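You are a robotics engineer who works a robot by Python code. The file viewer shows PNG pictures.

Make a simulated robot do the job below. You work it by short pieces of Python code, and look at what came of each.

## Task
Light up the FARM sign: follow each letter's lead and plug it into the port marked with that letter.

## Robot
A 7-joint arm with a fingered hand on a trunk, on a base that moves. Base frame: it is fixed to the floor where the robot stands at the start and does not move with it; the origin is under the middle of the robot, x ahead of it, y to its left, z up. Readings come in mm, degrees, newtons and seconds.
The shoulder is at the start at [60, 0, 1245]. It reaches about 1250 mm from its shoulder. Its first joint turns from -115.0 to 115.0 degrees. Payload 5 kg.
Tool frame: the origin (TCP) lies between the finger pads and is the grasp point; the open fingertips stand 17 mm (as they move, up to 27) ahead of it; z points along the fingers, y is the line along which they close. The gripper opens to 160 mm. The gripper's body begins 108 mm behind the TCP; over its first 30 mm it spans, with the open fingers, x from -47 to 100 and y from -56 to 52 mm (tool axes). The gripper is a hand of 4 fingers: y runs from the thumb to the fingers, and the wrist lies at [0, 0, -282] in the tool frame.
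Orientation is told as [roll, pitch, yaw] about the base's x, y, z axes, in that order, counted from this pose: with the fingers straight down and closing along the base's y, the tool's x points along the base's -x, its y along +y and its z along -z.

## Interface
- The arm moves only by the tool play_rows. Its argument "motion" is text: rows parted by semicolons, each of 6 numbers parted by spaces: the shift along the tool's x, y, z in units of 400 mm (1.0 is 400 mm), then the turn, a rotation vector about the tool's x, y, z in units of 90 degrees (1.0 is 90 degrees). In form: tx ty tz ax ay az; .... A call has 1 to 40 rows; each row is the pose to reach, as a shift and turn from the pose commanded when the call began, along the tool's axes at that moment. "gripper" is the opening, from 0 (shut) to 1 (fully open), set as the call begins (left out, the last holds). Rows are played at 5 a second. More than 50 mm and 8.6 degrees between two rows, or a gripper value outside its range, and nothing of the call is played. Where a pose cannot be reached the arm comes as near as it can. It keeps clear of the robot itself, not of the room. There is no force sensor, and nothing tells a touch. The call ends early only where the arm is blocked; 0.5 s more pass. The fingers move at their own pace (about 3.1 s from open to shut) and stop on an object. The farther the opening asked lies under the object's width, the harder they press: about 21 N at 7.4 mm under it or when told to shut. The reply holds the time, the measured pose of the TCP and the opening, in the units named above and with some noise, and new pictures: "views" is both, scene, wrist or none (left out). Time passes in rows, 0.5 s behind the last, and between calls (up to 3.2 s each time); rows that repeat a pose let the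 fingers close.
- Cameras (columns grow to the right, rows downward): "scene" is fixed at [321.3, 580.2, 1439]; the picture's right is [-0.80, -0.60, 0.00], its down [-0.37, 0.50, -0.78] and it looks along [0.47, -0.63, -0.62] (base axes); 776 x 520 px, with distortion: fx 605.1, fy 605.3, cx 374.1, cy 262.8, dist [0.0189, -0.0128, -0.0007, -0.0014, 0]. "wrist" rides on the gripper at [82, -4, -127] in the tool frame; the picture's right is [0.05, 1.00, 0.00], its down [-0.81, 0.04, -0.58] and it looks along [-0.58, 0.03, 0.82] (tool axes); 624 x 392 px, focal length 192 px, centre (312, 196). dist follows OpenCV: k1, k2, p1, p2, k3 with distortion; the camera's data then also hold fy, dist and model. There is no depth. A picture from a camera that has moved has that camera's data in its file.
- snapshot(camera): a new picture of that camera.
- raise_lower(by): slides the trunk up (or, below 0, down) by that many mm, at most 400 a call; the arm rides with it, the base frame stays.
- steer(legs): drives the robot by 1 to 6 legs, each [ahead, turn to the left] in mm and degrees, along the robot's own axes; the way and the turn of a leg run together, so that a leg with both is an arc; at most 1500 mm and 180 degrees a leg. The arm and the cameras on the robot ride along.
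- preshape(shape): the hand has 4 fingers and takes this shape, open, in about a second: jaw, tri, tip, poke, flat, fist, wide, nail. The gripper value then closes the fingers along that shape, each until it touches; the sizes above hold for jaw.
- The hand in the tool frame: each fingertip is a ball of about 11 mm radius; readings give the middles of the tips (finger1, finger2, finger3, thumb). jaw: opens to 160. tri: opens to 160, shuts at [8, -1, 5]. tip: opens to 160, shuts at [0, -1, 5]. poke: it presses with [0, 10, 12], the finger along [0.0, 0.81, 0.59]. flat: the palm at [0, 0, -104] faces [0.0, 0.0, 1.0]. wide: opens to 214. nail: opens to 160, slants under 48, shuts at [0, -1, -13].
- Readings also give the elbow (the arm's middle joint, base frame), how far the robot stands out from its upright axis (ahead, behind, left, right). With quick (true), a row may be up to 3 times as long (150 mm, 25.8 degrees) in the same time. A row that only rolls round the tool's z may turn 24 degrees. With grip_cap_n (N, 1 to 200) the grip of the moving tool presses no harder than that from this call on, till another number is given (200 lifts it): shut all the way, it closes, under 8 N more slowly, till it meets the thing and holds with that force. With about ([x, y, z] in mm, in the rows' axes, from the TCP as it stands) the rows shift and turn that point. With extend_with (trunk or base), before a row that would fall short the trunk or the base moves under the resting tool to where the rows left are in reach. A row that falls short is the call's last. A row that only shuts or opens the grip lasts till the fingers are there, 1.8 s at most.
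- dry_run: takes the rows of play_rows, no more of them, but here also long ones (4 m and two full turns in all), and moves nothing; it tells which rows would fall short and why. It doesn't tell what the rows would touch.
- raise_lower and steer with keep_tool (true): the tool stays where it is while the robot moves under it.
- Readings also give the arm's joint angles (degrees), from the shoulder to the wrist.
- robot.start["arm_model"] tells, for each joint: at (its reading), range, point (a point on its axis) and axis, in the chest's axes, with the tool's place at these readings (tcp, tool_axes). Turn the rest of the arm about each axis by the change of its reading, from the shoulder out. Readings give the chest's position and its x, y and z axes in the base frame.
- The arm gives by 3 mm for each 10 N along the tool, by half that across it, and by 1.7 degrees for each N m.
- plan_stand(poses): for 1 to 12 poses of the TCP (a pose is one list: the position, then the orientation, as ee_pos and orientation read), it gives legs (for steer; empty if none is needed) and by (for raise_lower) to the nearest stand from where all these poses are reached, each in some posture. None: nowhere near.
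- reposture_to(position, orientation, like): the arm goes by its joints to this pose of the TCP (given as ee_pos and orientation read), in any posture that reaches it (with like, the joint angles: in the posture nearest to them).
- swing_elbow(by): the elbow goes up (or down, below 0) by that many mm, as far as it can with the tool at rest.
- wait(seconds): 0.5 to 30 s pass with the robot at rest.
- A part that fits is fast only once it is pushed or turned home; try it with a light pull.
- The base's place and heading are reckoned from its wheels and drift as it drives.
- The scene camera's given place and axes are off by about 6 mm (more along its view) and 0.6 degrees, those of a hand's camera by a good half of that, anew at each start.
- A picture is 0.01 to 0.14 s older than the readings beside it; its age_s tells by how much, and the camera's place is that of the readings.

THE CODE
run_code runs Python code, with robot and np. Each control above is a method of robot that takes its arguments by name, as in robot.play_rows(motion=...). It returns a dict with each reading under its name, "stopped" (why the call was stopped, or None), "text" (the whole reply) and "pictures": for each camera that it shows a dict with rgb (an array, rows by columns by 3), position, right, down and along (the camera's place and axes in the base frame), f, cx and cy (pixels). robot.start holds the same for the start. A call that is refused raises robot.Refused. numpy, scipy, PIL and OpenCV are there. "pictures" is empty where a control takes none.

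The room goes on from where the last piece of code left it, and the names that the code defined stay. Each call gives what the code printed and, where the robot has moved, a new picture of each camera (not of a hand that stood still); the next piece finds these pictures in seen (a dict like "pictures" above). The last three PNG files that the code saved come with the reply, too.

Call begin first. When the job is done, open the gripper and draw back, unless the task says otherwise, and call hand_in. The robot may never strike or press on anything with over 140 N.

Request:
begin()

```text
The code runs in /workdir/runs/start0.
clock: 0.0
ee_pos: [560.3, -357.5, 1072.9]
orientation: [-0.1, 0.0, 0.0]
grip_width: 159.7
shape: jaw
fingertips: [[29.7, 89.8, 7.0], [0.2, 89.7, 7.1], [-30.2, 89.4, 6.5], [0.1, -91.9, 4.0]]
joint angles: [48.0, 28.8, 15.6, 109.7, -10.8, 42.9, -116.2]
elbow: [252.6, -197.0, 1663.9]
trunk travel left (down, up): [-600.0, 390.0]
robot x, y, heading: [-1.1, 2.1, -0.0]
stands out: [628.0, 310.0, 350.0, 465.0]
chest position: [-0.4, 0.6, 1245.6]
chest axes: [[1.0, 0.0, -0.0001], [0.0, 1.0, 0.0001], [0.0001, -0.0001, 1.0]]
at 0 s; pictures: scene, wrist
```

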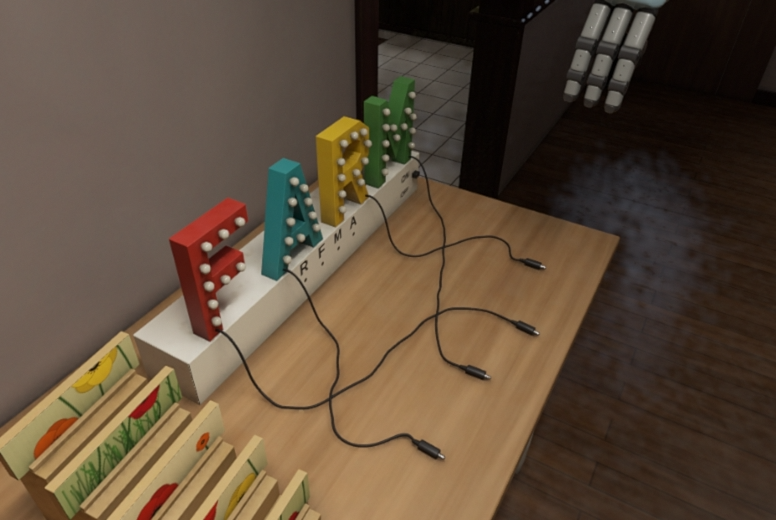

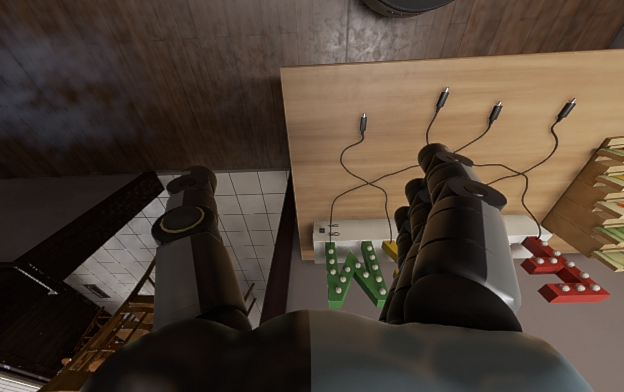

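```python
import cv2, json
from PIL import Image
s=robot.start
for k,v in s.items():
    if k!='pictures': print(k,v)
for c,p in s['pictures'].items():
    print(c,{k:v for k,v in p.items() if k!='rgb'})
def save(rgb,name,box=None,sc=2):
    im=Image.fromarray(np.asarray(rgb).astype(np.uint8))
    if box: im=im.crop(box)
    im=im.resize((int(im.width*sc),int(im.height*sc)),Image.LANCZOS)
    im.save(name)
save(s['pictures']['scene']['rgb'],'a.png',(130,60,450,360),4)
save(s['pictures']['scene']['rgb'],'b.png',(200,130,600,480),3)
save(s['pictures']['wrist']['rgb'],'c.png',(270,50,624,320),4)
```

```text
stopped None
text clock: 0.0
ee_pos: [560.3, -357.5, 1072.9]
orientation: [-0.1, 0.0, 0.0]
grip_width: 159.7
shape: jaw
fingertips: [[29.7, 89.8, 7.0], [0.2, 89.7, 7.1], [-30.2, 89.4, 6.5], [0.1, -91.9, 4.0]]
joint angles: [48.0, 28.8, 15.6, 109.7, -10.8, 42.9, -116.2]
elbow: [252.6, -197.0, 1663.9]
trunk travel left (down, up): [-600.0, 390.0]
robot x, y, heading: [-1.1, 2.1, -0.0]
stands out: [628.0, 310.0, 350.0, 465.0]
chest position: [-0.4, 0.6, 1245.6]
chest axes: [[1.0, 0.0, -0.0001], [0.0, 1.0, 0.0001], [0.0001, -0.0001, 1.0]]
clock 0.0
ee_pos [560.3, -357.5, 1072.9]
orientation [-0.1, 0.0, 0.0]
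grip_width 159.7
shape jaw
fingertips [[29.7, 89.8, 7.0], [0.2, 89.7, 7.1], [-30.2, 89.4, 6.5], [0.1, -91.9, 4.0]]
joint angles [48.0, 28.8, 15.6, 109.7, -10.8, 42.9, -116.2]
elbow [252.6, -197.0, 1663.9]
trunk travel left (down, up) [-600.0, 390.0]
robot x, y, heading [-1.1, 2.1, -0.0]
stands out [628.0, 310.0, 350.0, 465.0]
chest position [-0.4, 0.6, 1245.6]
chest axes [[1.0, 0.0, -0.0001], [0.0, 1.0, 0.0001], [0.0001, -0.0001, 1.0]]
arm_model {'at': [47.95, 28.75, 15.58, 109.74, -10.85, 42.9, -116.23], 'range': [[-112.0, 112.0], [-18.0, 155.0], [-147.0, 147.0], [2.0, 147.0], [-164.0, 164.0], [-115.0, 115.0], [-172.0, 172.0]], 'point': [[59.9, 0.1, -99.9], [59.9, 0.1, 0.1], [108.2, -53.4, 131.4], [253.8, -197.5, 417.7], [368.2, -262.8, 338.7], [559.8, -356.9, 109.3], [559.8, -356.9, 39.3]], 'axis': [[0.0001, -0.0001, -1.0], [0.7426, 0.6698, 0.0], [0.3221, -0.3571, 0.8768], [0.5575, 0.82, 0.1292], [0.6114, -0.3003, -0.7321], [0.4419, 0.8971, 0.001], [0.0009, 0.0007, -1.0]], 'slides': [False, False, False, False, False, False, False], 'tcp': [560.0, -356.7, -172.5], 'tool_axes': [[-1.0, -0.0001, -0.0009], [-0.0001, 1.0, 0.0007], [0.0009, 0.0007, -1.0]]}
scene {'position': array([ 321.3,  580.2, 1439. ]), 'right': array([-0.8025, -0.5966,  0.    ]), 'down': array([-0.3702,  0.4979, -0.7843]), 'along': array([ 0.4679, -0.6294, -0.6204]), 'f': 605.1, 'cx': 374.1, 'cy': 262.8, 'fy': 605.3, 'dist': array([ 0.0189, -0.0128, -0.0007, -0.0014,  0.    ]), 'model': 'radial', 'age_s': 0.053}
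wrist {'position': array([ 478.2, -362.4, 1199. ]), 'right': array([-0.0525,  0.9987,  0.001 ]), 'down': array([0.8143, 0.0422, 0.5789]), 'along': array([ 0.578 ,  0.0312, -0.8154]), 'f': 192.5, 'cx': 312.0, 'cy': 196.0, 'age_s': 0.048}
at 0 s; pictures: a.png, b.png, c.png
```

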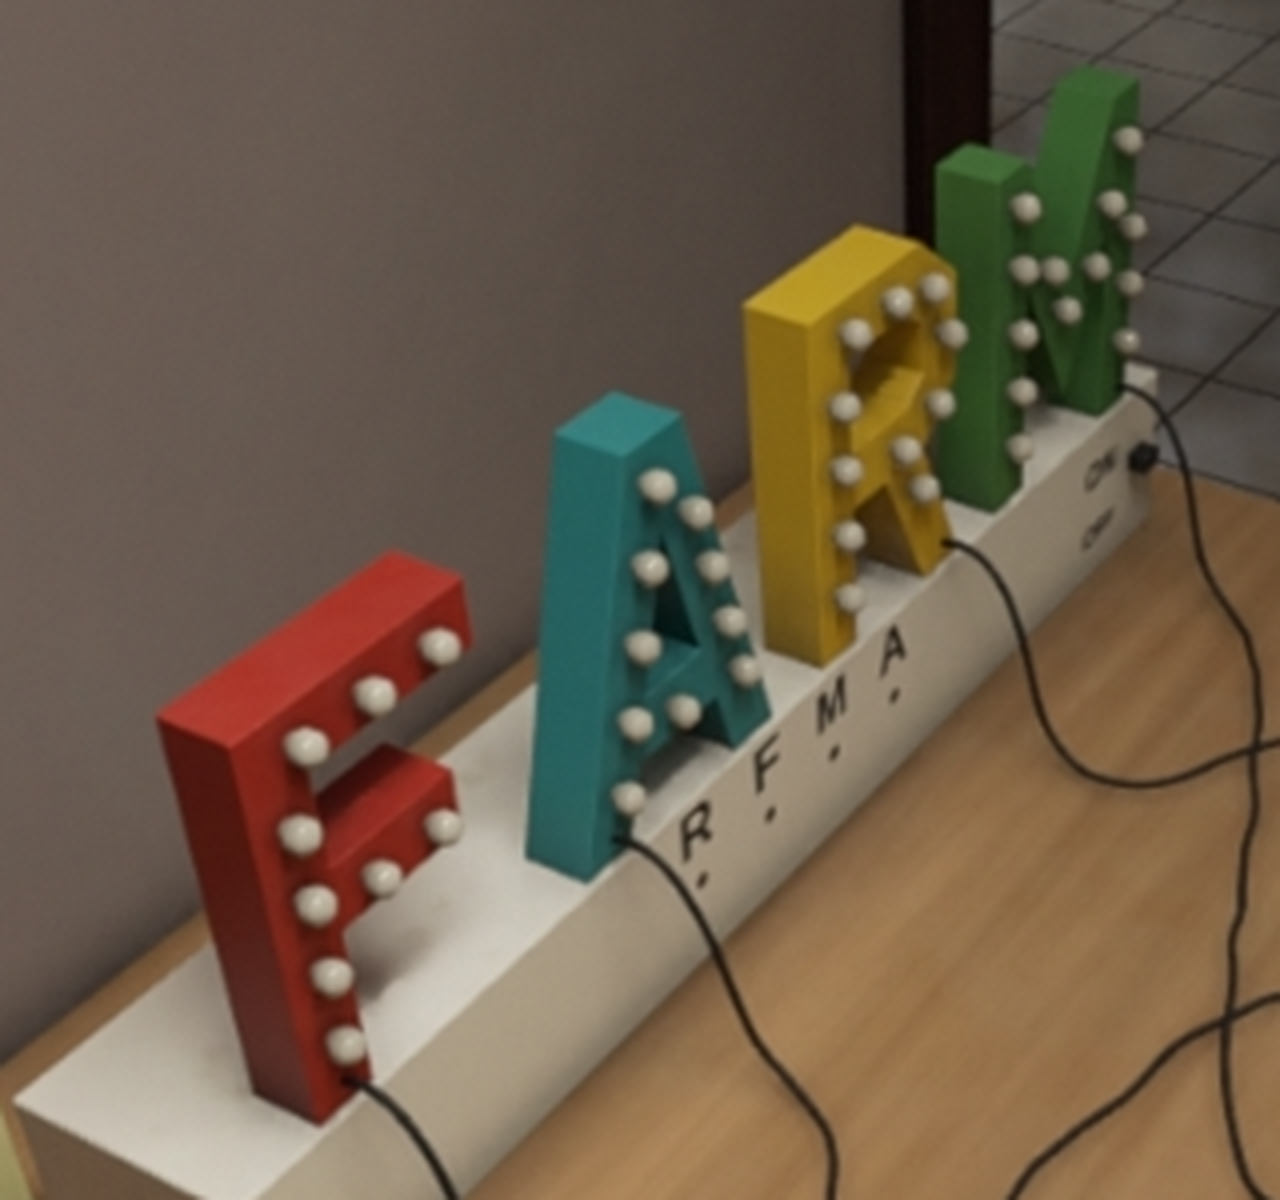

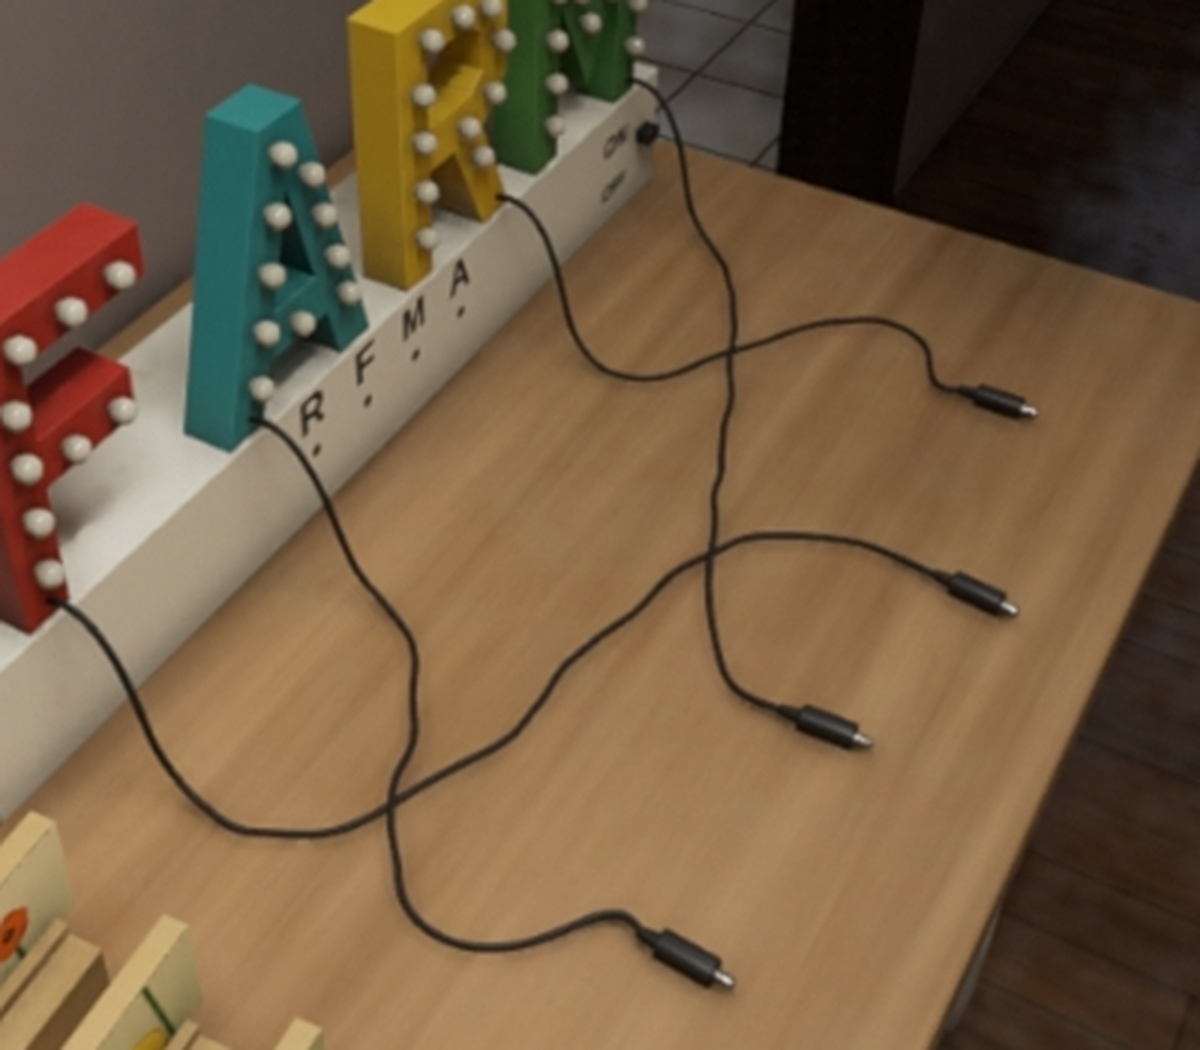

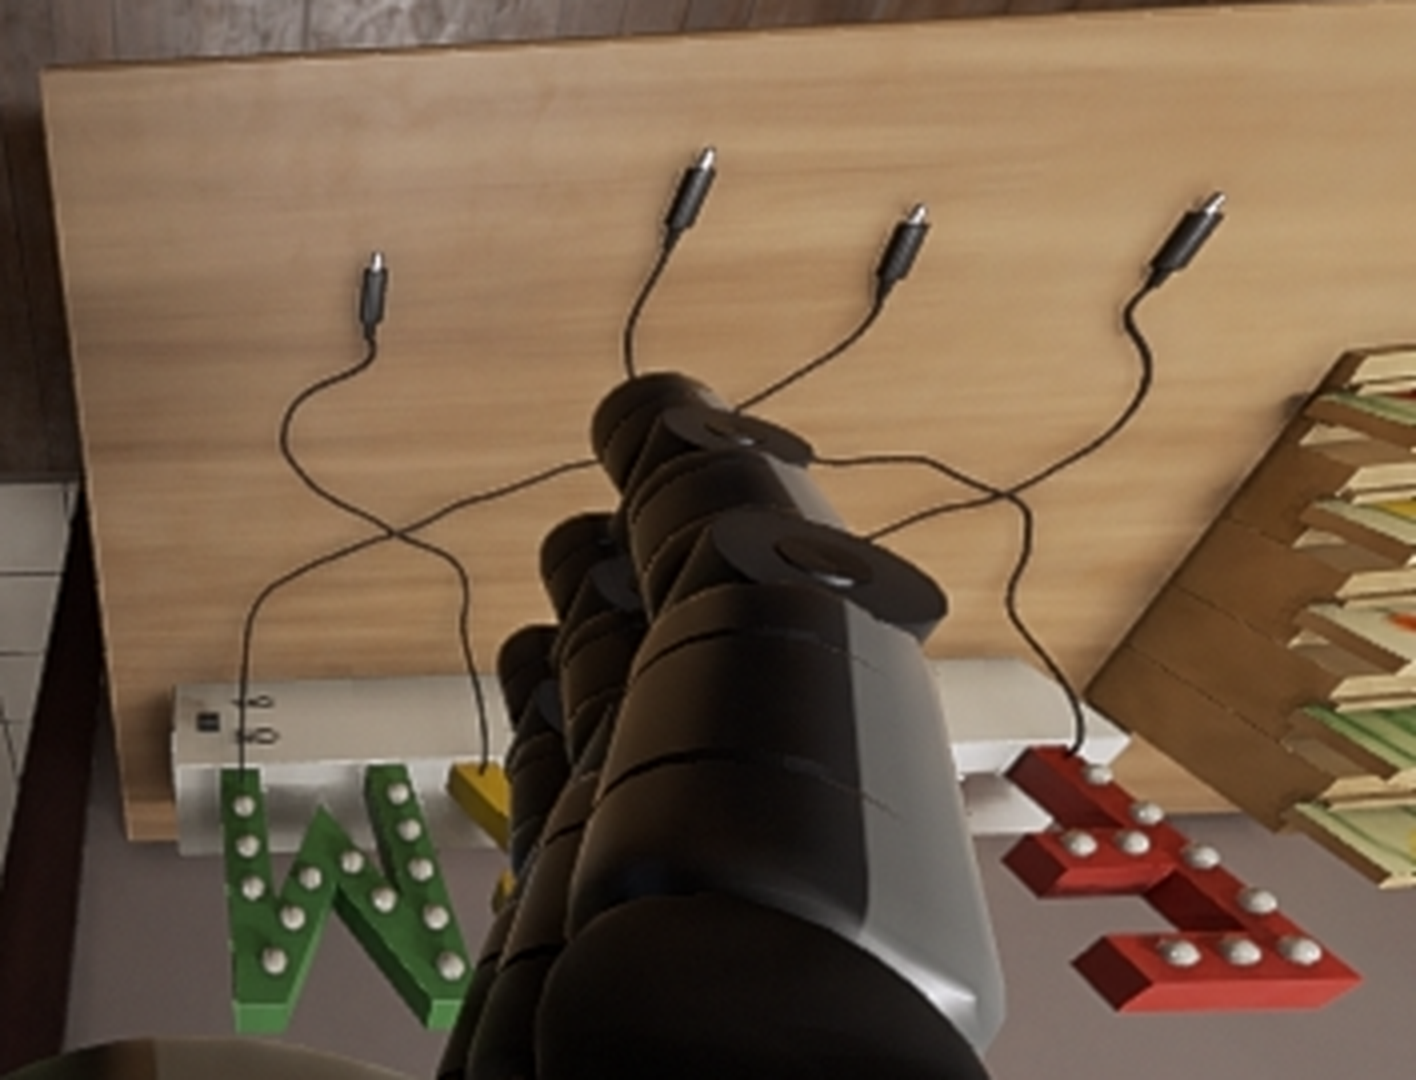

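```python
from scipy.spatial.transform import Rotation as Rot
np.set_printoptions(precision=2,suppress=True,linewidth=160)
def ray(p,u,v):
    if 'dist' in p:
        K=np.array([[p['f'],0,p['cx']],[0,p.get('fy',p['f']),p['cy']],[0,0,1]])
        x,y=cv2.undistortPoints(np.array([[[u,v]]],float),K,np.array(p['dist'],float))[0,0]
    else:
        x,y=(u-p['cx'])/p['f'],(v-p['cy'])/p['f']
    d=np.array(p['along'])+x*np.array(p['right'])+y*np.array(p['down'])
    return np.array(p['position'],float),d/np.linalg.norm(d)
def proj(p,X):
    X=np.atleast_2d(X)-np.array(p['position'])
    c=np.stack([X@p['right'],X@p['down'],X@p['along']],1)
    K=np.array([[p['f'],0,p['cx']],[0,p.get('fy',p['f']),p['cy']],[0,0,1]])
    d=np.array(p.get('dist',[0,0,0,0,0]),float)
    return cv2.projectPoints(c,np.zeros(3),np.zeros(3),K,d)[0][:,0].squeeze()
def tri(obs):
    A=np.zeros((3,3));b=np.zeros(3);rs=[]
    for p,u,v in obs:
        o,d=ray(p,u,v);M=np.eye(3)-np.outer(d,d);A+=M;b+=M@o;rs.append((o,M))
    X=np.linalg.solve(A,b)
    return X,np.array([np.linalg.norm(M@(X-o)) for o,M in rs])
def onz(p,u,v,z):
    o,d=ray(p,u,v);return o+d*(z-o[2])/d[2]
def onx(p,u,v,x):
    o,d=ray(p,u,v);return o+d*(x-o[0])/d[0]
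S0=s['pictures']['scene'];W0=s['pictures']['wrist']
def sb(x,y): return (200+x/3-.5,130+y/3-.5)
def sa(x,y): return (130+x/4-.5,60+y/4-.5)
def wc(x,y): return (270+x/4-.5,50+y/4-.5)
pts={'Rtip':(sb(1036,412),wc(377,253)),'Ftip':(sb(1017,611),wc(711,149)),'Mtip':(sb(872,744),wc(922,206)),'Atip':(sb(733,984),wc(1222,195)),
'Rback':(sb(975,394),wc(371,322)),'Fback':(sb(953,583),wc(677,228)),'Mback':(sb(800,718),wc(887,280)),'Aback':(sb(660,944),wc(1163,268)),
'x1':(sb(731,352),wc(395,533)),'x3':(sb(392,803),wc(1003,494)),'switch':(sa(1143,458),wc(208,720)),'corner':((619,237),wc(42,70)),
'Mlead':(sa(1122,387),wc(241,775)),'Rlead':(sa(945,543),wc(484,771)),'Flead':(sa(347,1080),wc(1072,752)),'baseBR':(sa(1148,516),wc(177,686)),'baseTR':(sa(1157,372),wc(172,765)),'baseTL':((187,363),wc(1130,738)),'baseBL':((198,403),wc(1022,660))}
for k,(a,b) in pts.items():
    print(k,*tri([(S0,*a),(W0,*b)]))
```

```text
Rtip [ 566.25 -251.62  783.12] [5.34 5.34]
Ftip [ 510.27 -100.85  778.32] [3.04 3.04]
Mtip [529.17  18.97 774.32] [2.78 2.78]
Atip [515.71 168.48 771.5 ] [1.74 1.74]
Rback [ 601.72 -247.14  781.71] [5.94 5.94]
Fback [ 545.72 -101.06  777.02] [3.34 3.34]
Mback [565.12  24.05 772.72] [3.02 3.02]
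Aback [551.34 169.31 769.57] [2.19 2.19]
x1 [ 738.98 -201.82  774.99] [8.2 8.2]
x3 [690.28 179.9  768.53] [4.99 4.99]
switch [ 876.08 -315.22  820.56] [12.79 12.79]
corner [ 495.93 -418.33  781.91] [3.56 3.56]
Mlead [ 878.2  -295.39  867.54] [12.76 12.76]
Rlead [ 865.24 -136.61  866.05] [11.04 11.04]
Flead [829.79 241.   861.  ] [8.7 8.7]
baseBR [ 884.96 -336.02  775.22] [11.44 11.44]
baseTR [ 886.75 -340.33  853.59] [12.85 12.85]
baseTL [828.75 295.4  845.58] [7.62 7.62]
baseBL [828.95 295.41 765.67] [7.14 7.14]
at 0 s; pictures: none, as the robot has not moved
```

```python
R0=np.diag([-1.,1,-1])
def Rm(o): return Rot.from_euler('xyz',o,degrees=True).as_matrix()@R0
def Om(R): return Rot.from_matrix(R@R0.T).as_euler('xyz',degrees=True)
ST={'p':np.array(s['ee_pos']),'R':Rm([0,0,0]),'last':s}
def rep(r,full=False):
    print('t',r['clock'],'pos',r['ee_pos'],'ori',r['orientation'],'w',r['grip_width'],'stopped',r['stopped'])
    if full: print(r['text'])
def rows_for(wps,step=30,astep=6,p0=None,Rc=None):
    p0=ST['p'] if p0 is None else p0; Rc=ST['R'] if Rc is None else Rc
    out=[];pa,Ra=p0,Rc
    for p,R in wps:
        p=np.array(p,float)
        rv=Rot.from_matrix(Ra.T@R).as_rotvec()
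        n=max(1,int(np.ceil(max(np.linalg.norm(p-pa)/step,np.degrees(np.linalg.norm(rv))/astep)-1e-6)))
        for i in range(1,n+1):
            out.append((pa+(p-pa)*i/n,Ra@Rot.from_rotvec(rv*i/n).as_matrix()))
        pa,Ra=p,R
    return out
def txt(poses,p0=None,Rc=None):
    p0=ST['p'] if p0 is None else p0; Rc=ST['R'] if Rc is None else Rc
    return '; '.join(' '.join('%.6f'%x for x in np.r_[Rc.T@(p-p0)/400,Rot.from_matrix(Rc.T@R).as_rotvec()/(np.pi/2)]) for p,R in poses)
def sync(r):
    ST['p']=np.array(r['ee_pos'],float);ST['R']=Rm(r['orientation']);ST['last']=r
def path(wps,step=30,astep=6,hold=0,views=None,quiet=False,**kw):
    poses=rows_for(wps,step,astep); poses+= [poses[-1]]*hold
    while poses:
        ch,poses=poses[:40],poses[40:]
        k=dict(kw)
        if views and not poses: k['views']=views
        r=robot.play_rows(motion=txt(ch),**k)
        ST['last']=r
        if r['stopped']:
            print('STOPPED',r['text']); sync(r); return r
        ST['p'],ST['R']=ch[-1]
    if not quiet: rep(r)
    return r
def go(p=None,o=None,**kw):
    p=ST['p'] if p is None else np.array(p,float)
    R=ST['R'] if o is None else (np.array(o) if np.ndim(o)==2 else Rm(o))
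    return path([(p,R)],**kw)
def dry(wps):
    r=robot.dry_run(motion=txt([(np.array(p,float),R) for p,R in wps])); print(r['text']); return r
r=robot.preshape(shape='nail'); rep(r,True)
r=go(gripper=0.15,hold=8); rep(r,True)
```

```text
t 0.9 pos [560.4, -357.5, 1072.9] ori [0.0, 0.0, 0.0] w 159.7 stopped None
clock: 0.9
ee_pos: [560.4, -357.5, 1072.9]
orientation: [0.0, 0.0, 0.0]
grip_width: 159.7
shape: nail
fingertips: [[29.3, 118.3, -10.1], [0.2, 89.7, 7.1], [-30.0, 118.1, -8.1], [-0.4, -93.1, 4.2]]
joint angles: [48.0, 28.8, 15.6, 109.7, -10.8, 42.9, -116.2]
elbow: [252.6, -197.0, 1663.9]
trunk travel left (down, up): [-600.0, 390.0]
robot x, y, heading: [-1.1, 2.1, -0.0]
stands out: [628.0, 310.0, 350.0, 465.0]
chest position: [-0.4, 0.6, 1245.6]
chest axes: [[1.0, 0.0, -0.0001], [0.0, 1.0, 0.0001], [0.0001, -0.0001, 1.0]]
t 5.2 pos [560.4, -357.5, 1072.8] ori [-0.1, 0.0, 0.0] w 23.8 stopped None
t 5.2 pos [560.4, -357.5, 1072.8] ori [-0.1, 0.0, 0.0] w 23.8 stopped None
clock: 5.2
ee_pos: [560.4, -357.5, 1072.8]
orientation: [-0.1, 0.0, 0.0]
grip_width: 23.8
shape: nail
fingertips: [[30.1, 125.7, -15.7], [0.1, 22.5, -12.3], [-31.1, 124.6, -14.7], [0.2, -24.2, -13.4]]
joint angles: [47.9, 28.8, 15.6, 109.7, -10.8, 42.9, -116.2]
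elbow: [252.6, -197.0, 1663.9]
joints allow a turn about the tool's z of: [350.0, -100.0]
trunk travel left (down, up): [-600.0, 390.0]
robot x, y, heading: [-1.1, 2.1, -0.0]
stands out: [628.0, 310.0, 350.0, 447.0]
chest position: [-0.4, 0.6, 1245.6]
chest axes: [[1.0, 0.0, -0.0001], [0.0, 1.0, 0.0001], [0.0001, -0.0001, 1.0]]
at 5 s; pictures: scene, wrist
```

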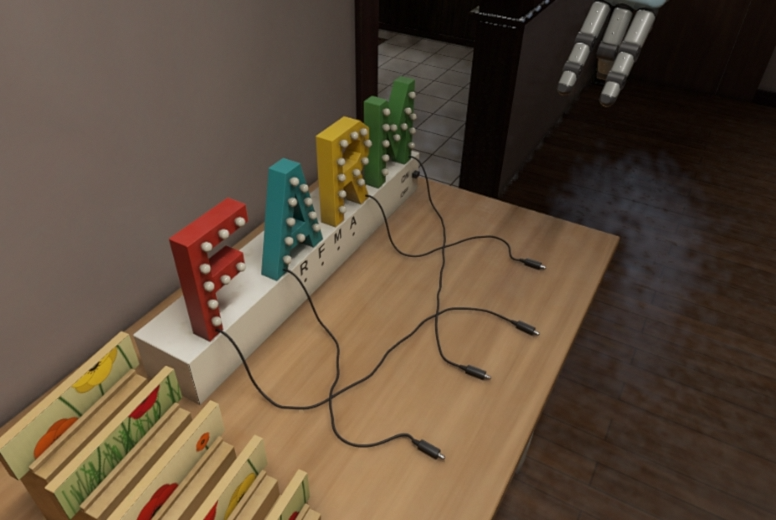

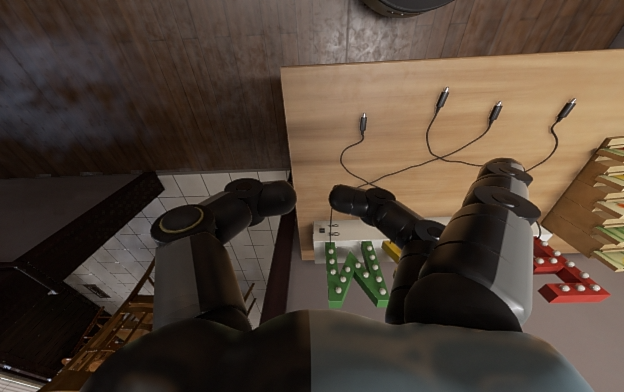

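```python
for sh in ['tri','tip']:
    r=robot.preshape(shape=sh); print(sh,r['fingertips'])
    r=go(gripper=13/160,hold=12,views='wrist'); print(r['fingertips'])
    save(r['pictures']['wrist']['rgb'],sh+'.png',None,2)
LOG=[]
def shot(tag=None,cam='wrist'):
    r=robot.snapshot(camera=cam)
    p=dict(r['pictures'][cam]); 
    L=r if 'ee_pos' in r else ST['last']
    p['ee']=np.array(L['ee_pos']);p['ori']=np.array(L['orientation']);p['tag']=tag;p['cam']=cam;p['tips']=np.array(L['fingertips'])
    LOG.append(p); return p
print(robot.snapshot(camera='wrist')['text'])
```

```text
tri [[30.6, 92.1, 5.8], [0.4, 89.0, 7.0], [-31.1, 124.6, -14.7], [0.2, -89.7, 5.1]]
t 11.9 pos [560.4, -357.5, 1072.9] ori [-0.1, 0.0, 0.0] w 12.9 stopped None
[[29.3, 17.5, 5.4], [0.2, 16.3, 5.7], [-29.8, 123.0, -13.4], [0.0, -19.6, 4.1]]
tip [[30.7, 121.6, -11.7], [0.2, 88.5, 7.1], [-29.8, 123.0, -13.4], [0.4, -87.1, 7.5]]
t 18.8 pos [560.4, -357.5, 1072.9] ori [-0.1, 0.0, 0.0] w 13.3 stopped None
[[30.4, 115.9, -6.6], [0.2, 16.3, 5.5], [-29.1, 116.0, -8.2], [0.2, -19.5, 3.9]]
taken
at 19 s; pictures: scene, wrist, tri.png, tip.png
```

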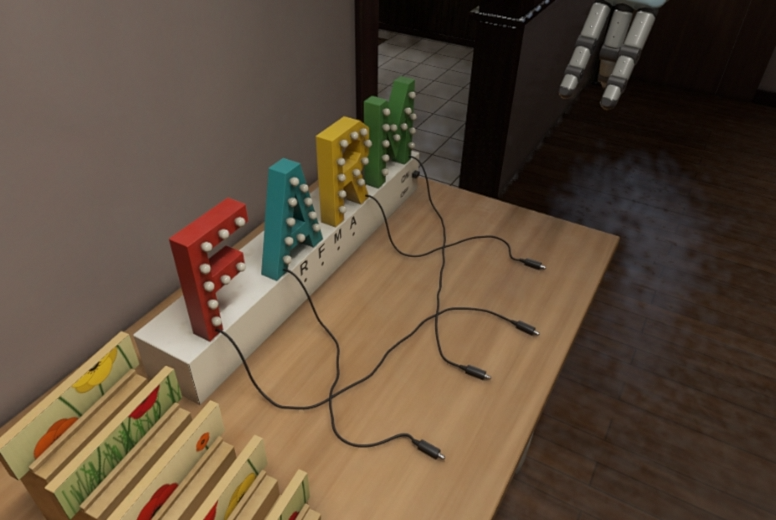

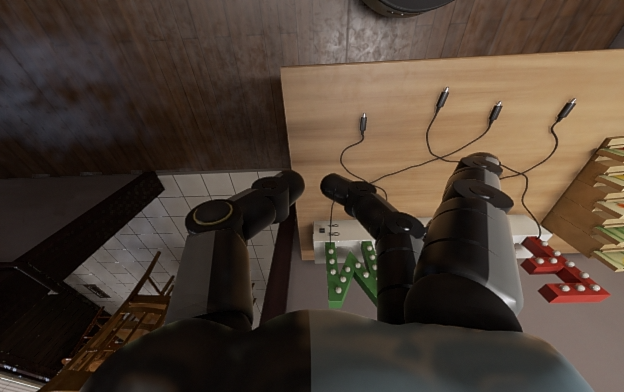

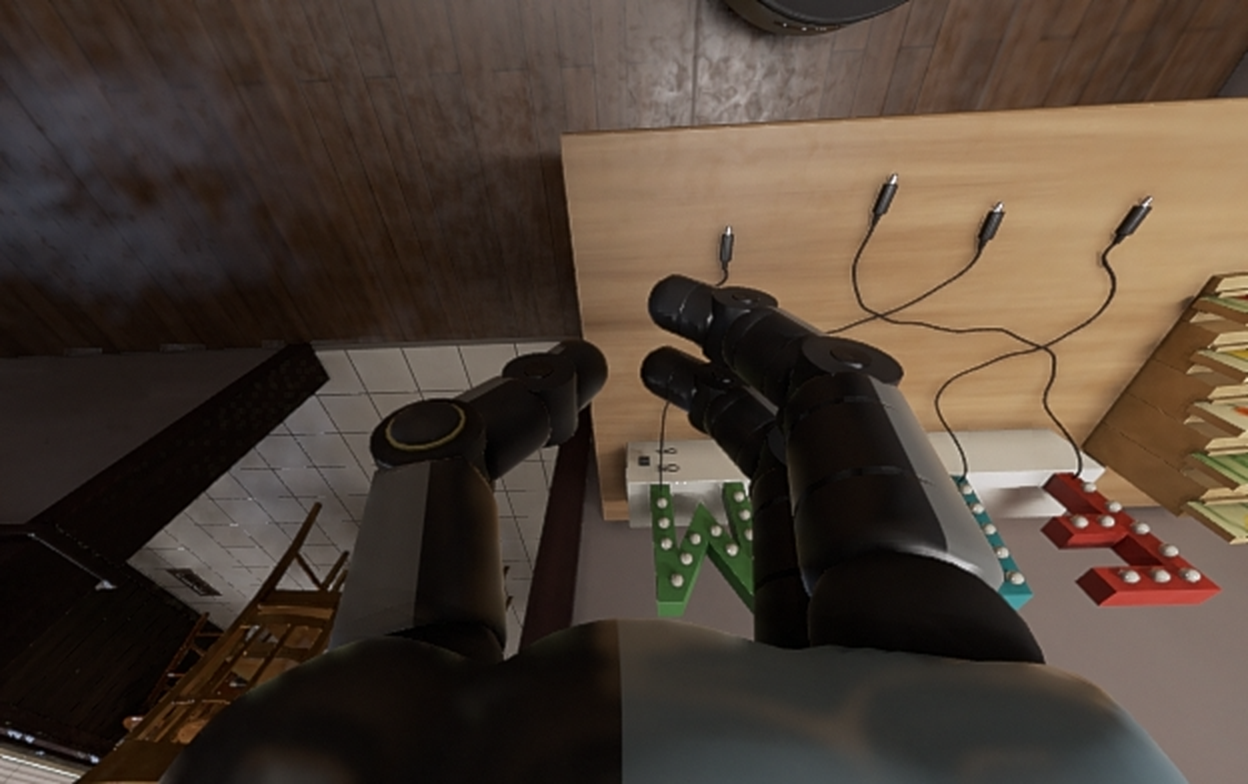

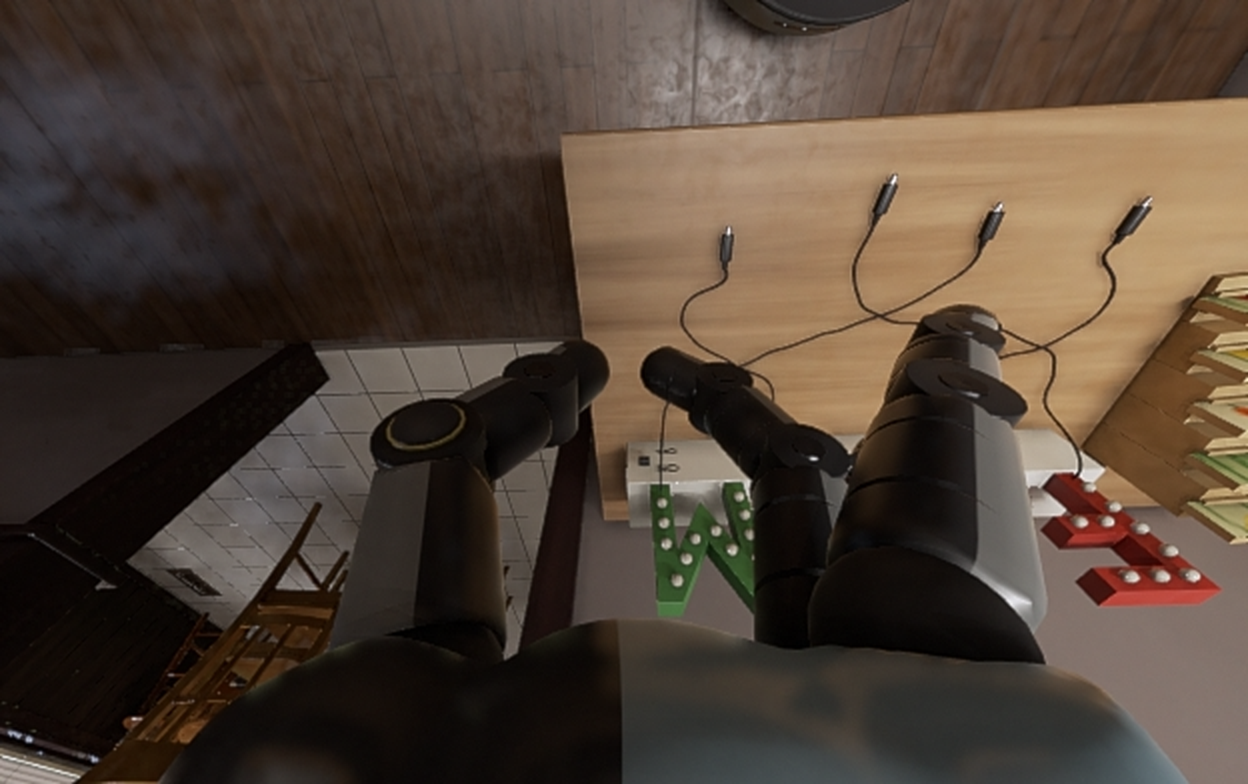

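```python
r=go(gripper=1.0,hold=3); print(r['fingertips'])
CAL=[]
for p,o in [([560,-200,980],[0,0,0]),([600,-40,960],[0,0,0]),([600,110,960],[0,0,0]),([700,60,900],[0,-15,0]),([720,-30,880],[0,-25,0]),([720,-130,880],[0,-25,0])]:
    r=go(p,o,hold=2); CAL.append(shot('cal'))
print(r['text'])
def sheet(ps,name,cols=2,sc=1.0,box=None):
    ims=[Image.fromarray(p['rgb'] if isinstance(p,dict) else p) for p in ps]
    if box: ims=[i.crop(box) for i in ims]
    ims=[i.resize((int(i.width*sc),int(i.height*sc)),Image.LANCZOS) for i in ims]
    w,h=ims[0].size;rows=(len(ims)+cols-1)//cols
    S=Image.new('RGB',(w*cols,h*rows))
    for k,i in enumerate(ims): S.paste(i,((k%cols)*w,(k//cols)*h))
    S.save(name)
sheet(CAL,'a.png')
save(CAL[4]['rgb'],'b.png',None,2.5)
```

```text
t 21.9 pos [560.4, -357.5, 1072.9] ori [-0.1, 0.0, 0.0] w 160.0 stopped None
[[30.0, 120.5, -12.4], [-0.5, 90.4, 6.0], [-29.1, 124.7, -15.3], [0.2, -92.9, 3.5]]
t 23.9 pos [559.7, -199.2, 979.1] ori [-0.1, 0.0, 0.0] w 160.0 stopped None
t 25.7 pos [601.8, -40.9, 960.7] ori [-0.1, 0.0, 0.0] w 160.0 stopped None
t 27.3 pos [600.9, 112.0, 960.8] ori [-0.1, 0.0, 0.0] w 160.0 stopped None
t 28.8 pos [697.0, 59.3, 900.3] ori [-0.2, -14.8, -0.1] w 160.0 stopped None
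t 30.1 pos [719.7, -28.8, 879.9] ori [0.0, -24.9, -0.2] w 160.0 stopped None
t 31.7 pos [720.4, -128.1, 881.4] ori [-0.1, -24.9, -0.2] w 160.0 stopped None
clock: 31.7
ee_pos: [720.4, -128.1, 881.4]
orientation: [-0.1, -24.9, -0.2]
grip_width: 160.0
shape: tip
fingertips: [[30.0, 120.5, -12.4], [-0.5, 90.4, 6.0], [-29.1, 124.7, -15.3], [0.2, -92.9, 3.5]]
joint angles: [13.8, 45.2, 0.7, 118.3, -33.4, -9.4, -69.2]
elbow: [436.1, -91.6, 1568.0]
joints allow a turn about the tool's z of: [360.0, -180.0]
trunk travel left (down, up): [-600.0, 390.0]
robot x, y, heading: [-1.1, 2.1, -0.0]
stands out: [758.0, 310.0, 350.0, 350.0]
chest position: [-0.4, 0.7, 1245.8]
chest axes: [[1.0, 0.0, -0.0001], [0.0, 1.0, 0.0], [0.0001, 0.0, 1.0]]
at 32 s; pictures: scene, wrist, a.png, b.png
```

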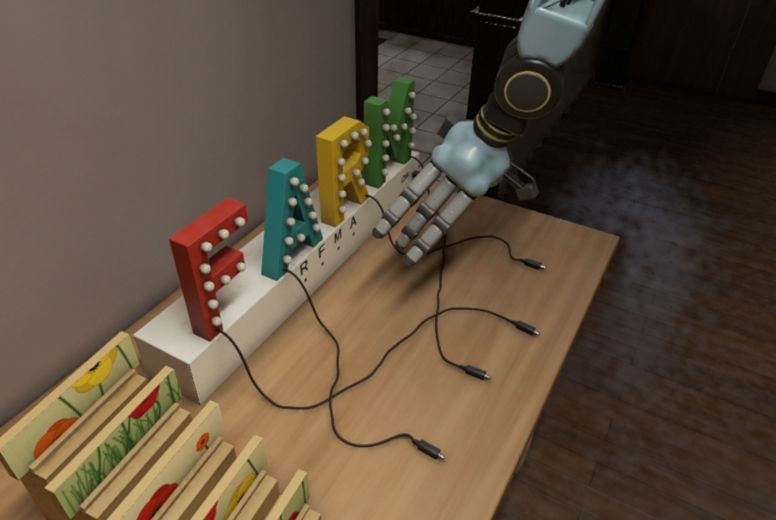

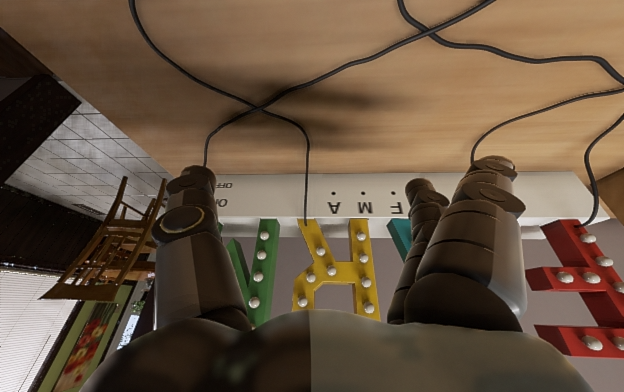

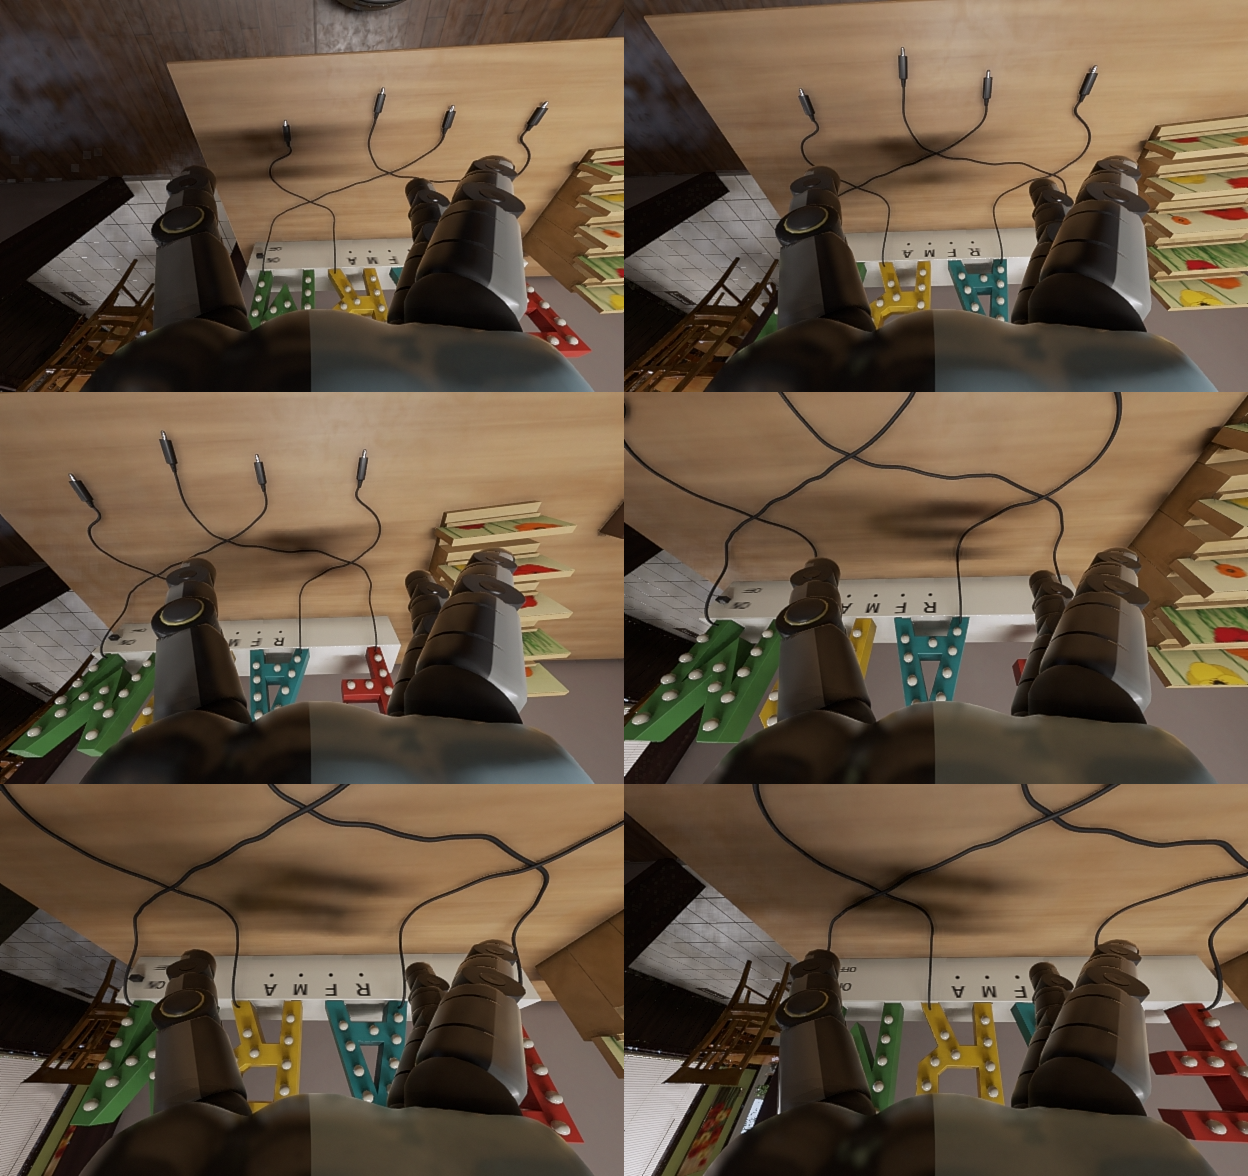

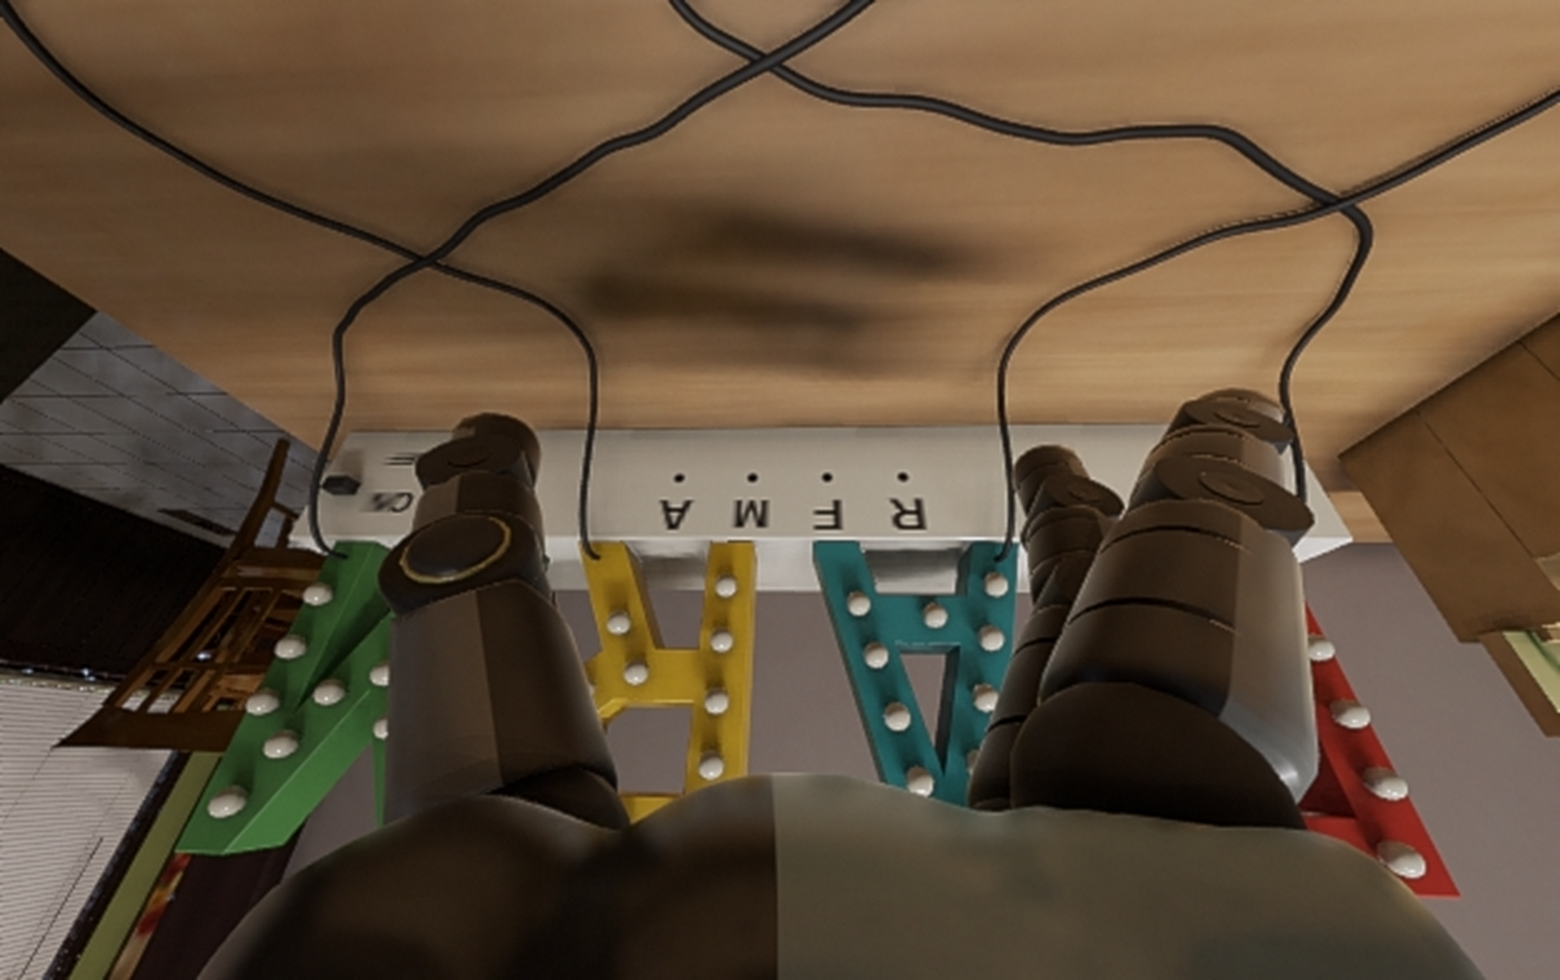

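```python
def blob(p,u,v,rad=4,dark=True,it=3):
    g=p['rgb'].astype(float).mean(2)
    for _ in range(it):
        ui,vi=int(round(u)),int(round(v))
        yy,xx=np.mgrid[vi-rad-2:vi+rad+3,ui-rad-2:ui+rad+3]
        if yy.min()<0 or xx.min()<0 or yy.max()>=g.shape[0] or xx.max()>=g.shape[1]: return None
        w=g[yy,xx]; d=np.hypot(xx-u,yy-v)
        bg=np.median(w[(d>rad-1)&(d<rad+1)])
        a=(bg-w) if dark else (w-bg)
        a=np.clip(a-0.15*a[d<=rad].max(),0,None)*(d<=rad)
        if a.sum()==0: return None
        u,v=(a*xx).sum()/a.sum(),(a*yy).sum()/a.sum()
    return u,v
ini={'A':[(4,679/2.5,478/2.5),(5,333,193),(1,284,243),(0,351,251)],'M':[(4,753/2.5,478/2.5),(5,363,193),(1,306,243),(0,370,251)],'F':[(4,827/2.5,478/2.5),(5,393,193),(1,327,242),(0,389,251),(3,278,203)],'R':[(4,903/2.5,478/2.5),(1,349,242),(3,307,203),(2,280,240)]}
PORT={}
for k,L in ini.items():
    obs=[(CAL[i],*blob(CAL[i],u,v,3)) for i,u,v in L]
    X,e=tri(obs);PORT[k]=X;print(k,X,e,[np.round(o[1:],1) for o in obs])
for p in CAL:
    R=Rm(p['ori']); print(R.T@(p['position']-p['ee']),R.T@p['along'],R.T@p['right'],p['f'])
```

```text
A [858.35 -90.14 799.79] [1.04 1.61 1.79 1.56] [array([271.2, 190.8]), array([333.1, 193. ]), array([284.1, 243.6]), array([349.8, 251.6])]
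M [854.1  -42.79 799.92] [0.94 1.55 1.77 1.46] [array([300.5, 190.7]), array([362.6, 192.8]), array([305.2, 243.2]), array([369.3, 251.2])]
F [850.52   5.1  799.63] [0.66 1.43 2.3  1.75 1.44] [array([330.4, 190.5]), array([392.8, 192.7]), array([326.7, 242.5]), array([388.9, 250.5]), array([278.4, 202.7])]
R [845.72  53.32 799.42] [1.22 1.92 1.77 1.41] [array([360.7, 190.3]), array([348.1, 241.9]), array([305.8, 202.2]), array([280. , 239.5])]
[  81.6    -5.32 -127.59] [-0.58  0.03  0.82] [ 0.05  1.   -0.  ] 192.5
[  84.6    -4.03 -129.09] [-0.58  0.03  0.82] [ 0.05  1.   -0.  ] 192.5
[  82.4    -4.02 -128.69] [-0.58  0.03  0.82] [ 0.05  1.   -0.  ] 192.5
[  80.79   -5.54 -129.1 ] [-0.58  0.03  0.82] [ 0.05  1.   -0.  ] 192.5
[  82.86   -4.35 -128.32] [-0.58  0.03  0.82] [ 0.05  1.   -0.  ] 192.5
[  82.54   -5.37 -126.39] [-0.58  0.03  0.82] [ 0.05  1.   -0.  ] 192.5
at 32 s; pictures: none, as the robot has not moved
```

```python
for i in range(3):
    r=robot.wait(seconds=0.5); rep(r); ST['last']=r
    p=shot(); print(p['position'],p['along']*100)
print(ST['p'])
r=go([790,-40,835],[0,-30,0],hold=2)
for i in range(4):
    r=robot.wait(seconds=0.5); rep(r); ST['last']=r
    p=shot(); print(p['position'],p['along']*100)
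CAL.append(p)
save(p['rgb'],'a.png',(162,96,462,296),5)
```

```text
t 32.2 pos [720.4, -128.1, 881.4] ori [-0.1, -24.9, -0.2] w 160.0 stopped None
[ 592.3 -132.8  961.3] [ 86.73   2.84 -49.68]
t 32.7 pos [720.5, -128.0, 881.4] ori [-0.1, -24.9, -0.2] w 160.0 stopped None
[ 592.3 -132.7  961.3] [ 86.73   2.84 -49.69]
t 33.2 pos [720.4, -128.0, 881.4] ori [-0.1, -24.9, -0.2] w 160.0 stopped None
[ 592.3 -132.7  961.3] [ 86.73   2.85 -49.69]
[ 720. -130.  880.]
t 34.8 pos [789.9, -35.6, 834.0] ori [0.0, -30.1, -0.2] w 160.0 stopped None
t 35.3 pos [789.7, -35.6, 834.3] ori [0.0, -30.2, -0.1] w 160.0 stopped None
[655.7 -41.  903.7] [ 90.96   2.71 -41.45]
t 35.8 pos [789.7, -35.6, 834.2] ori [0.0, -30.2, -0.1] w 160.0 stopped None
[655.7 -41.  903.6] [ 90.96   2.72 -41.46]
t 36.3 pos [789.7, -35.6, 834.3] ori [0.0, -30.2, -0.1] w 160.0 stopped None
[655.7 -41.  903.7] [ 90.96   2.72 -41.46]
t 36.9 pos [789.7, -35.6, 834.2] ori [0.0, -30.2, -0.1] w 160.0 stopped None
[655.7 -41.  903.7] [ 90.96   2.71 -41.46]
at 37 s; pictures: scene, wrist, a.png
```

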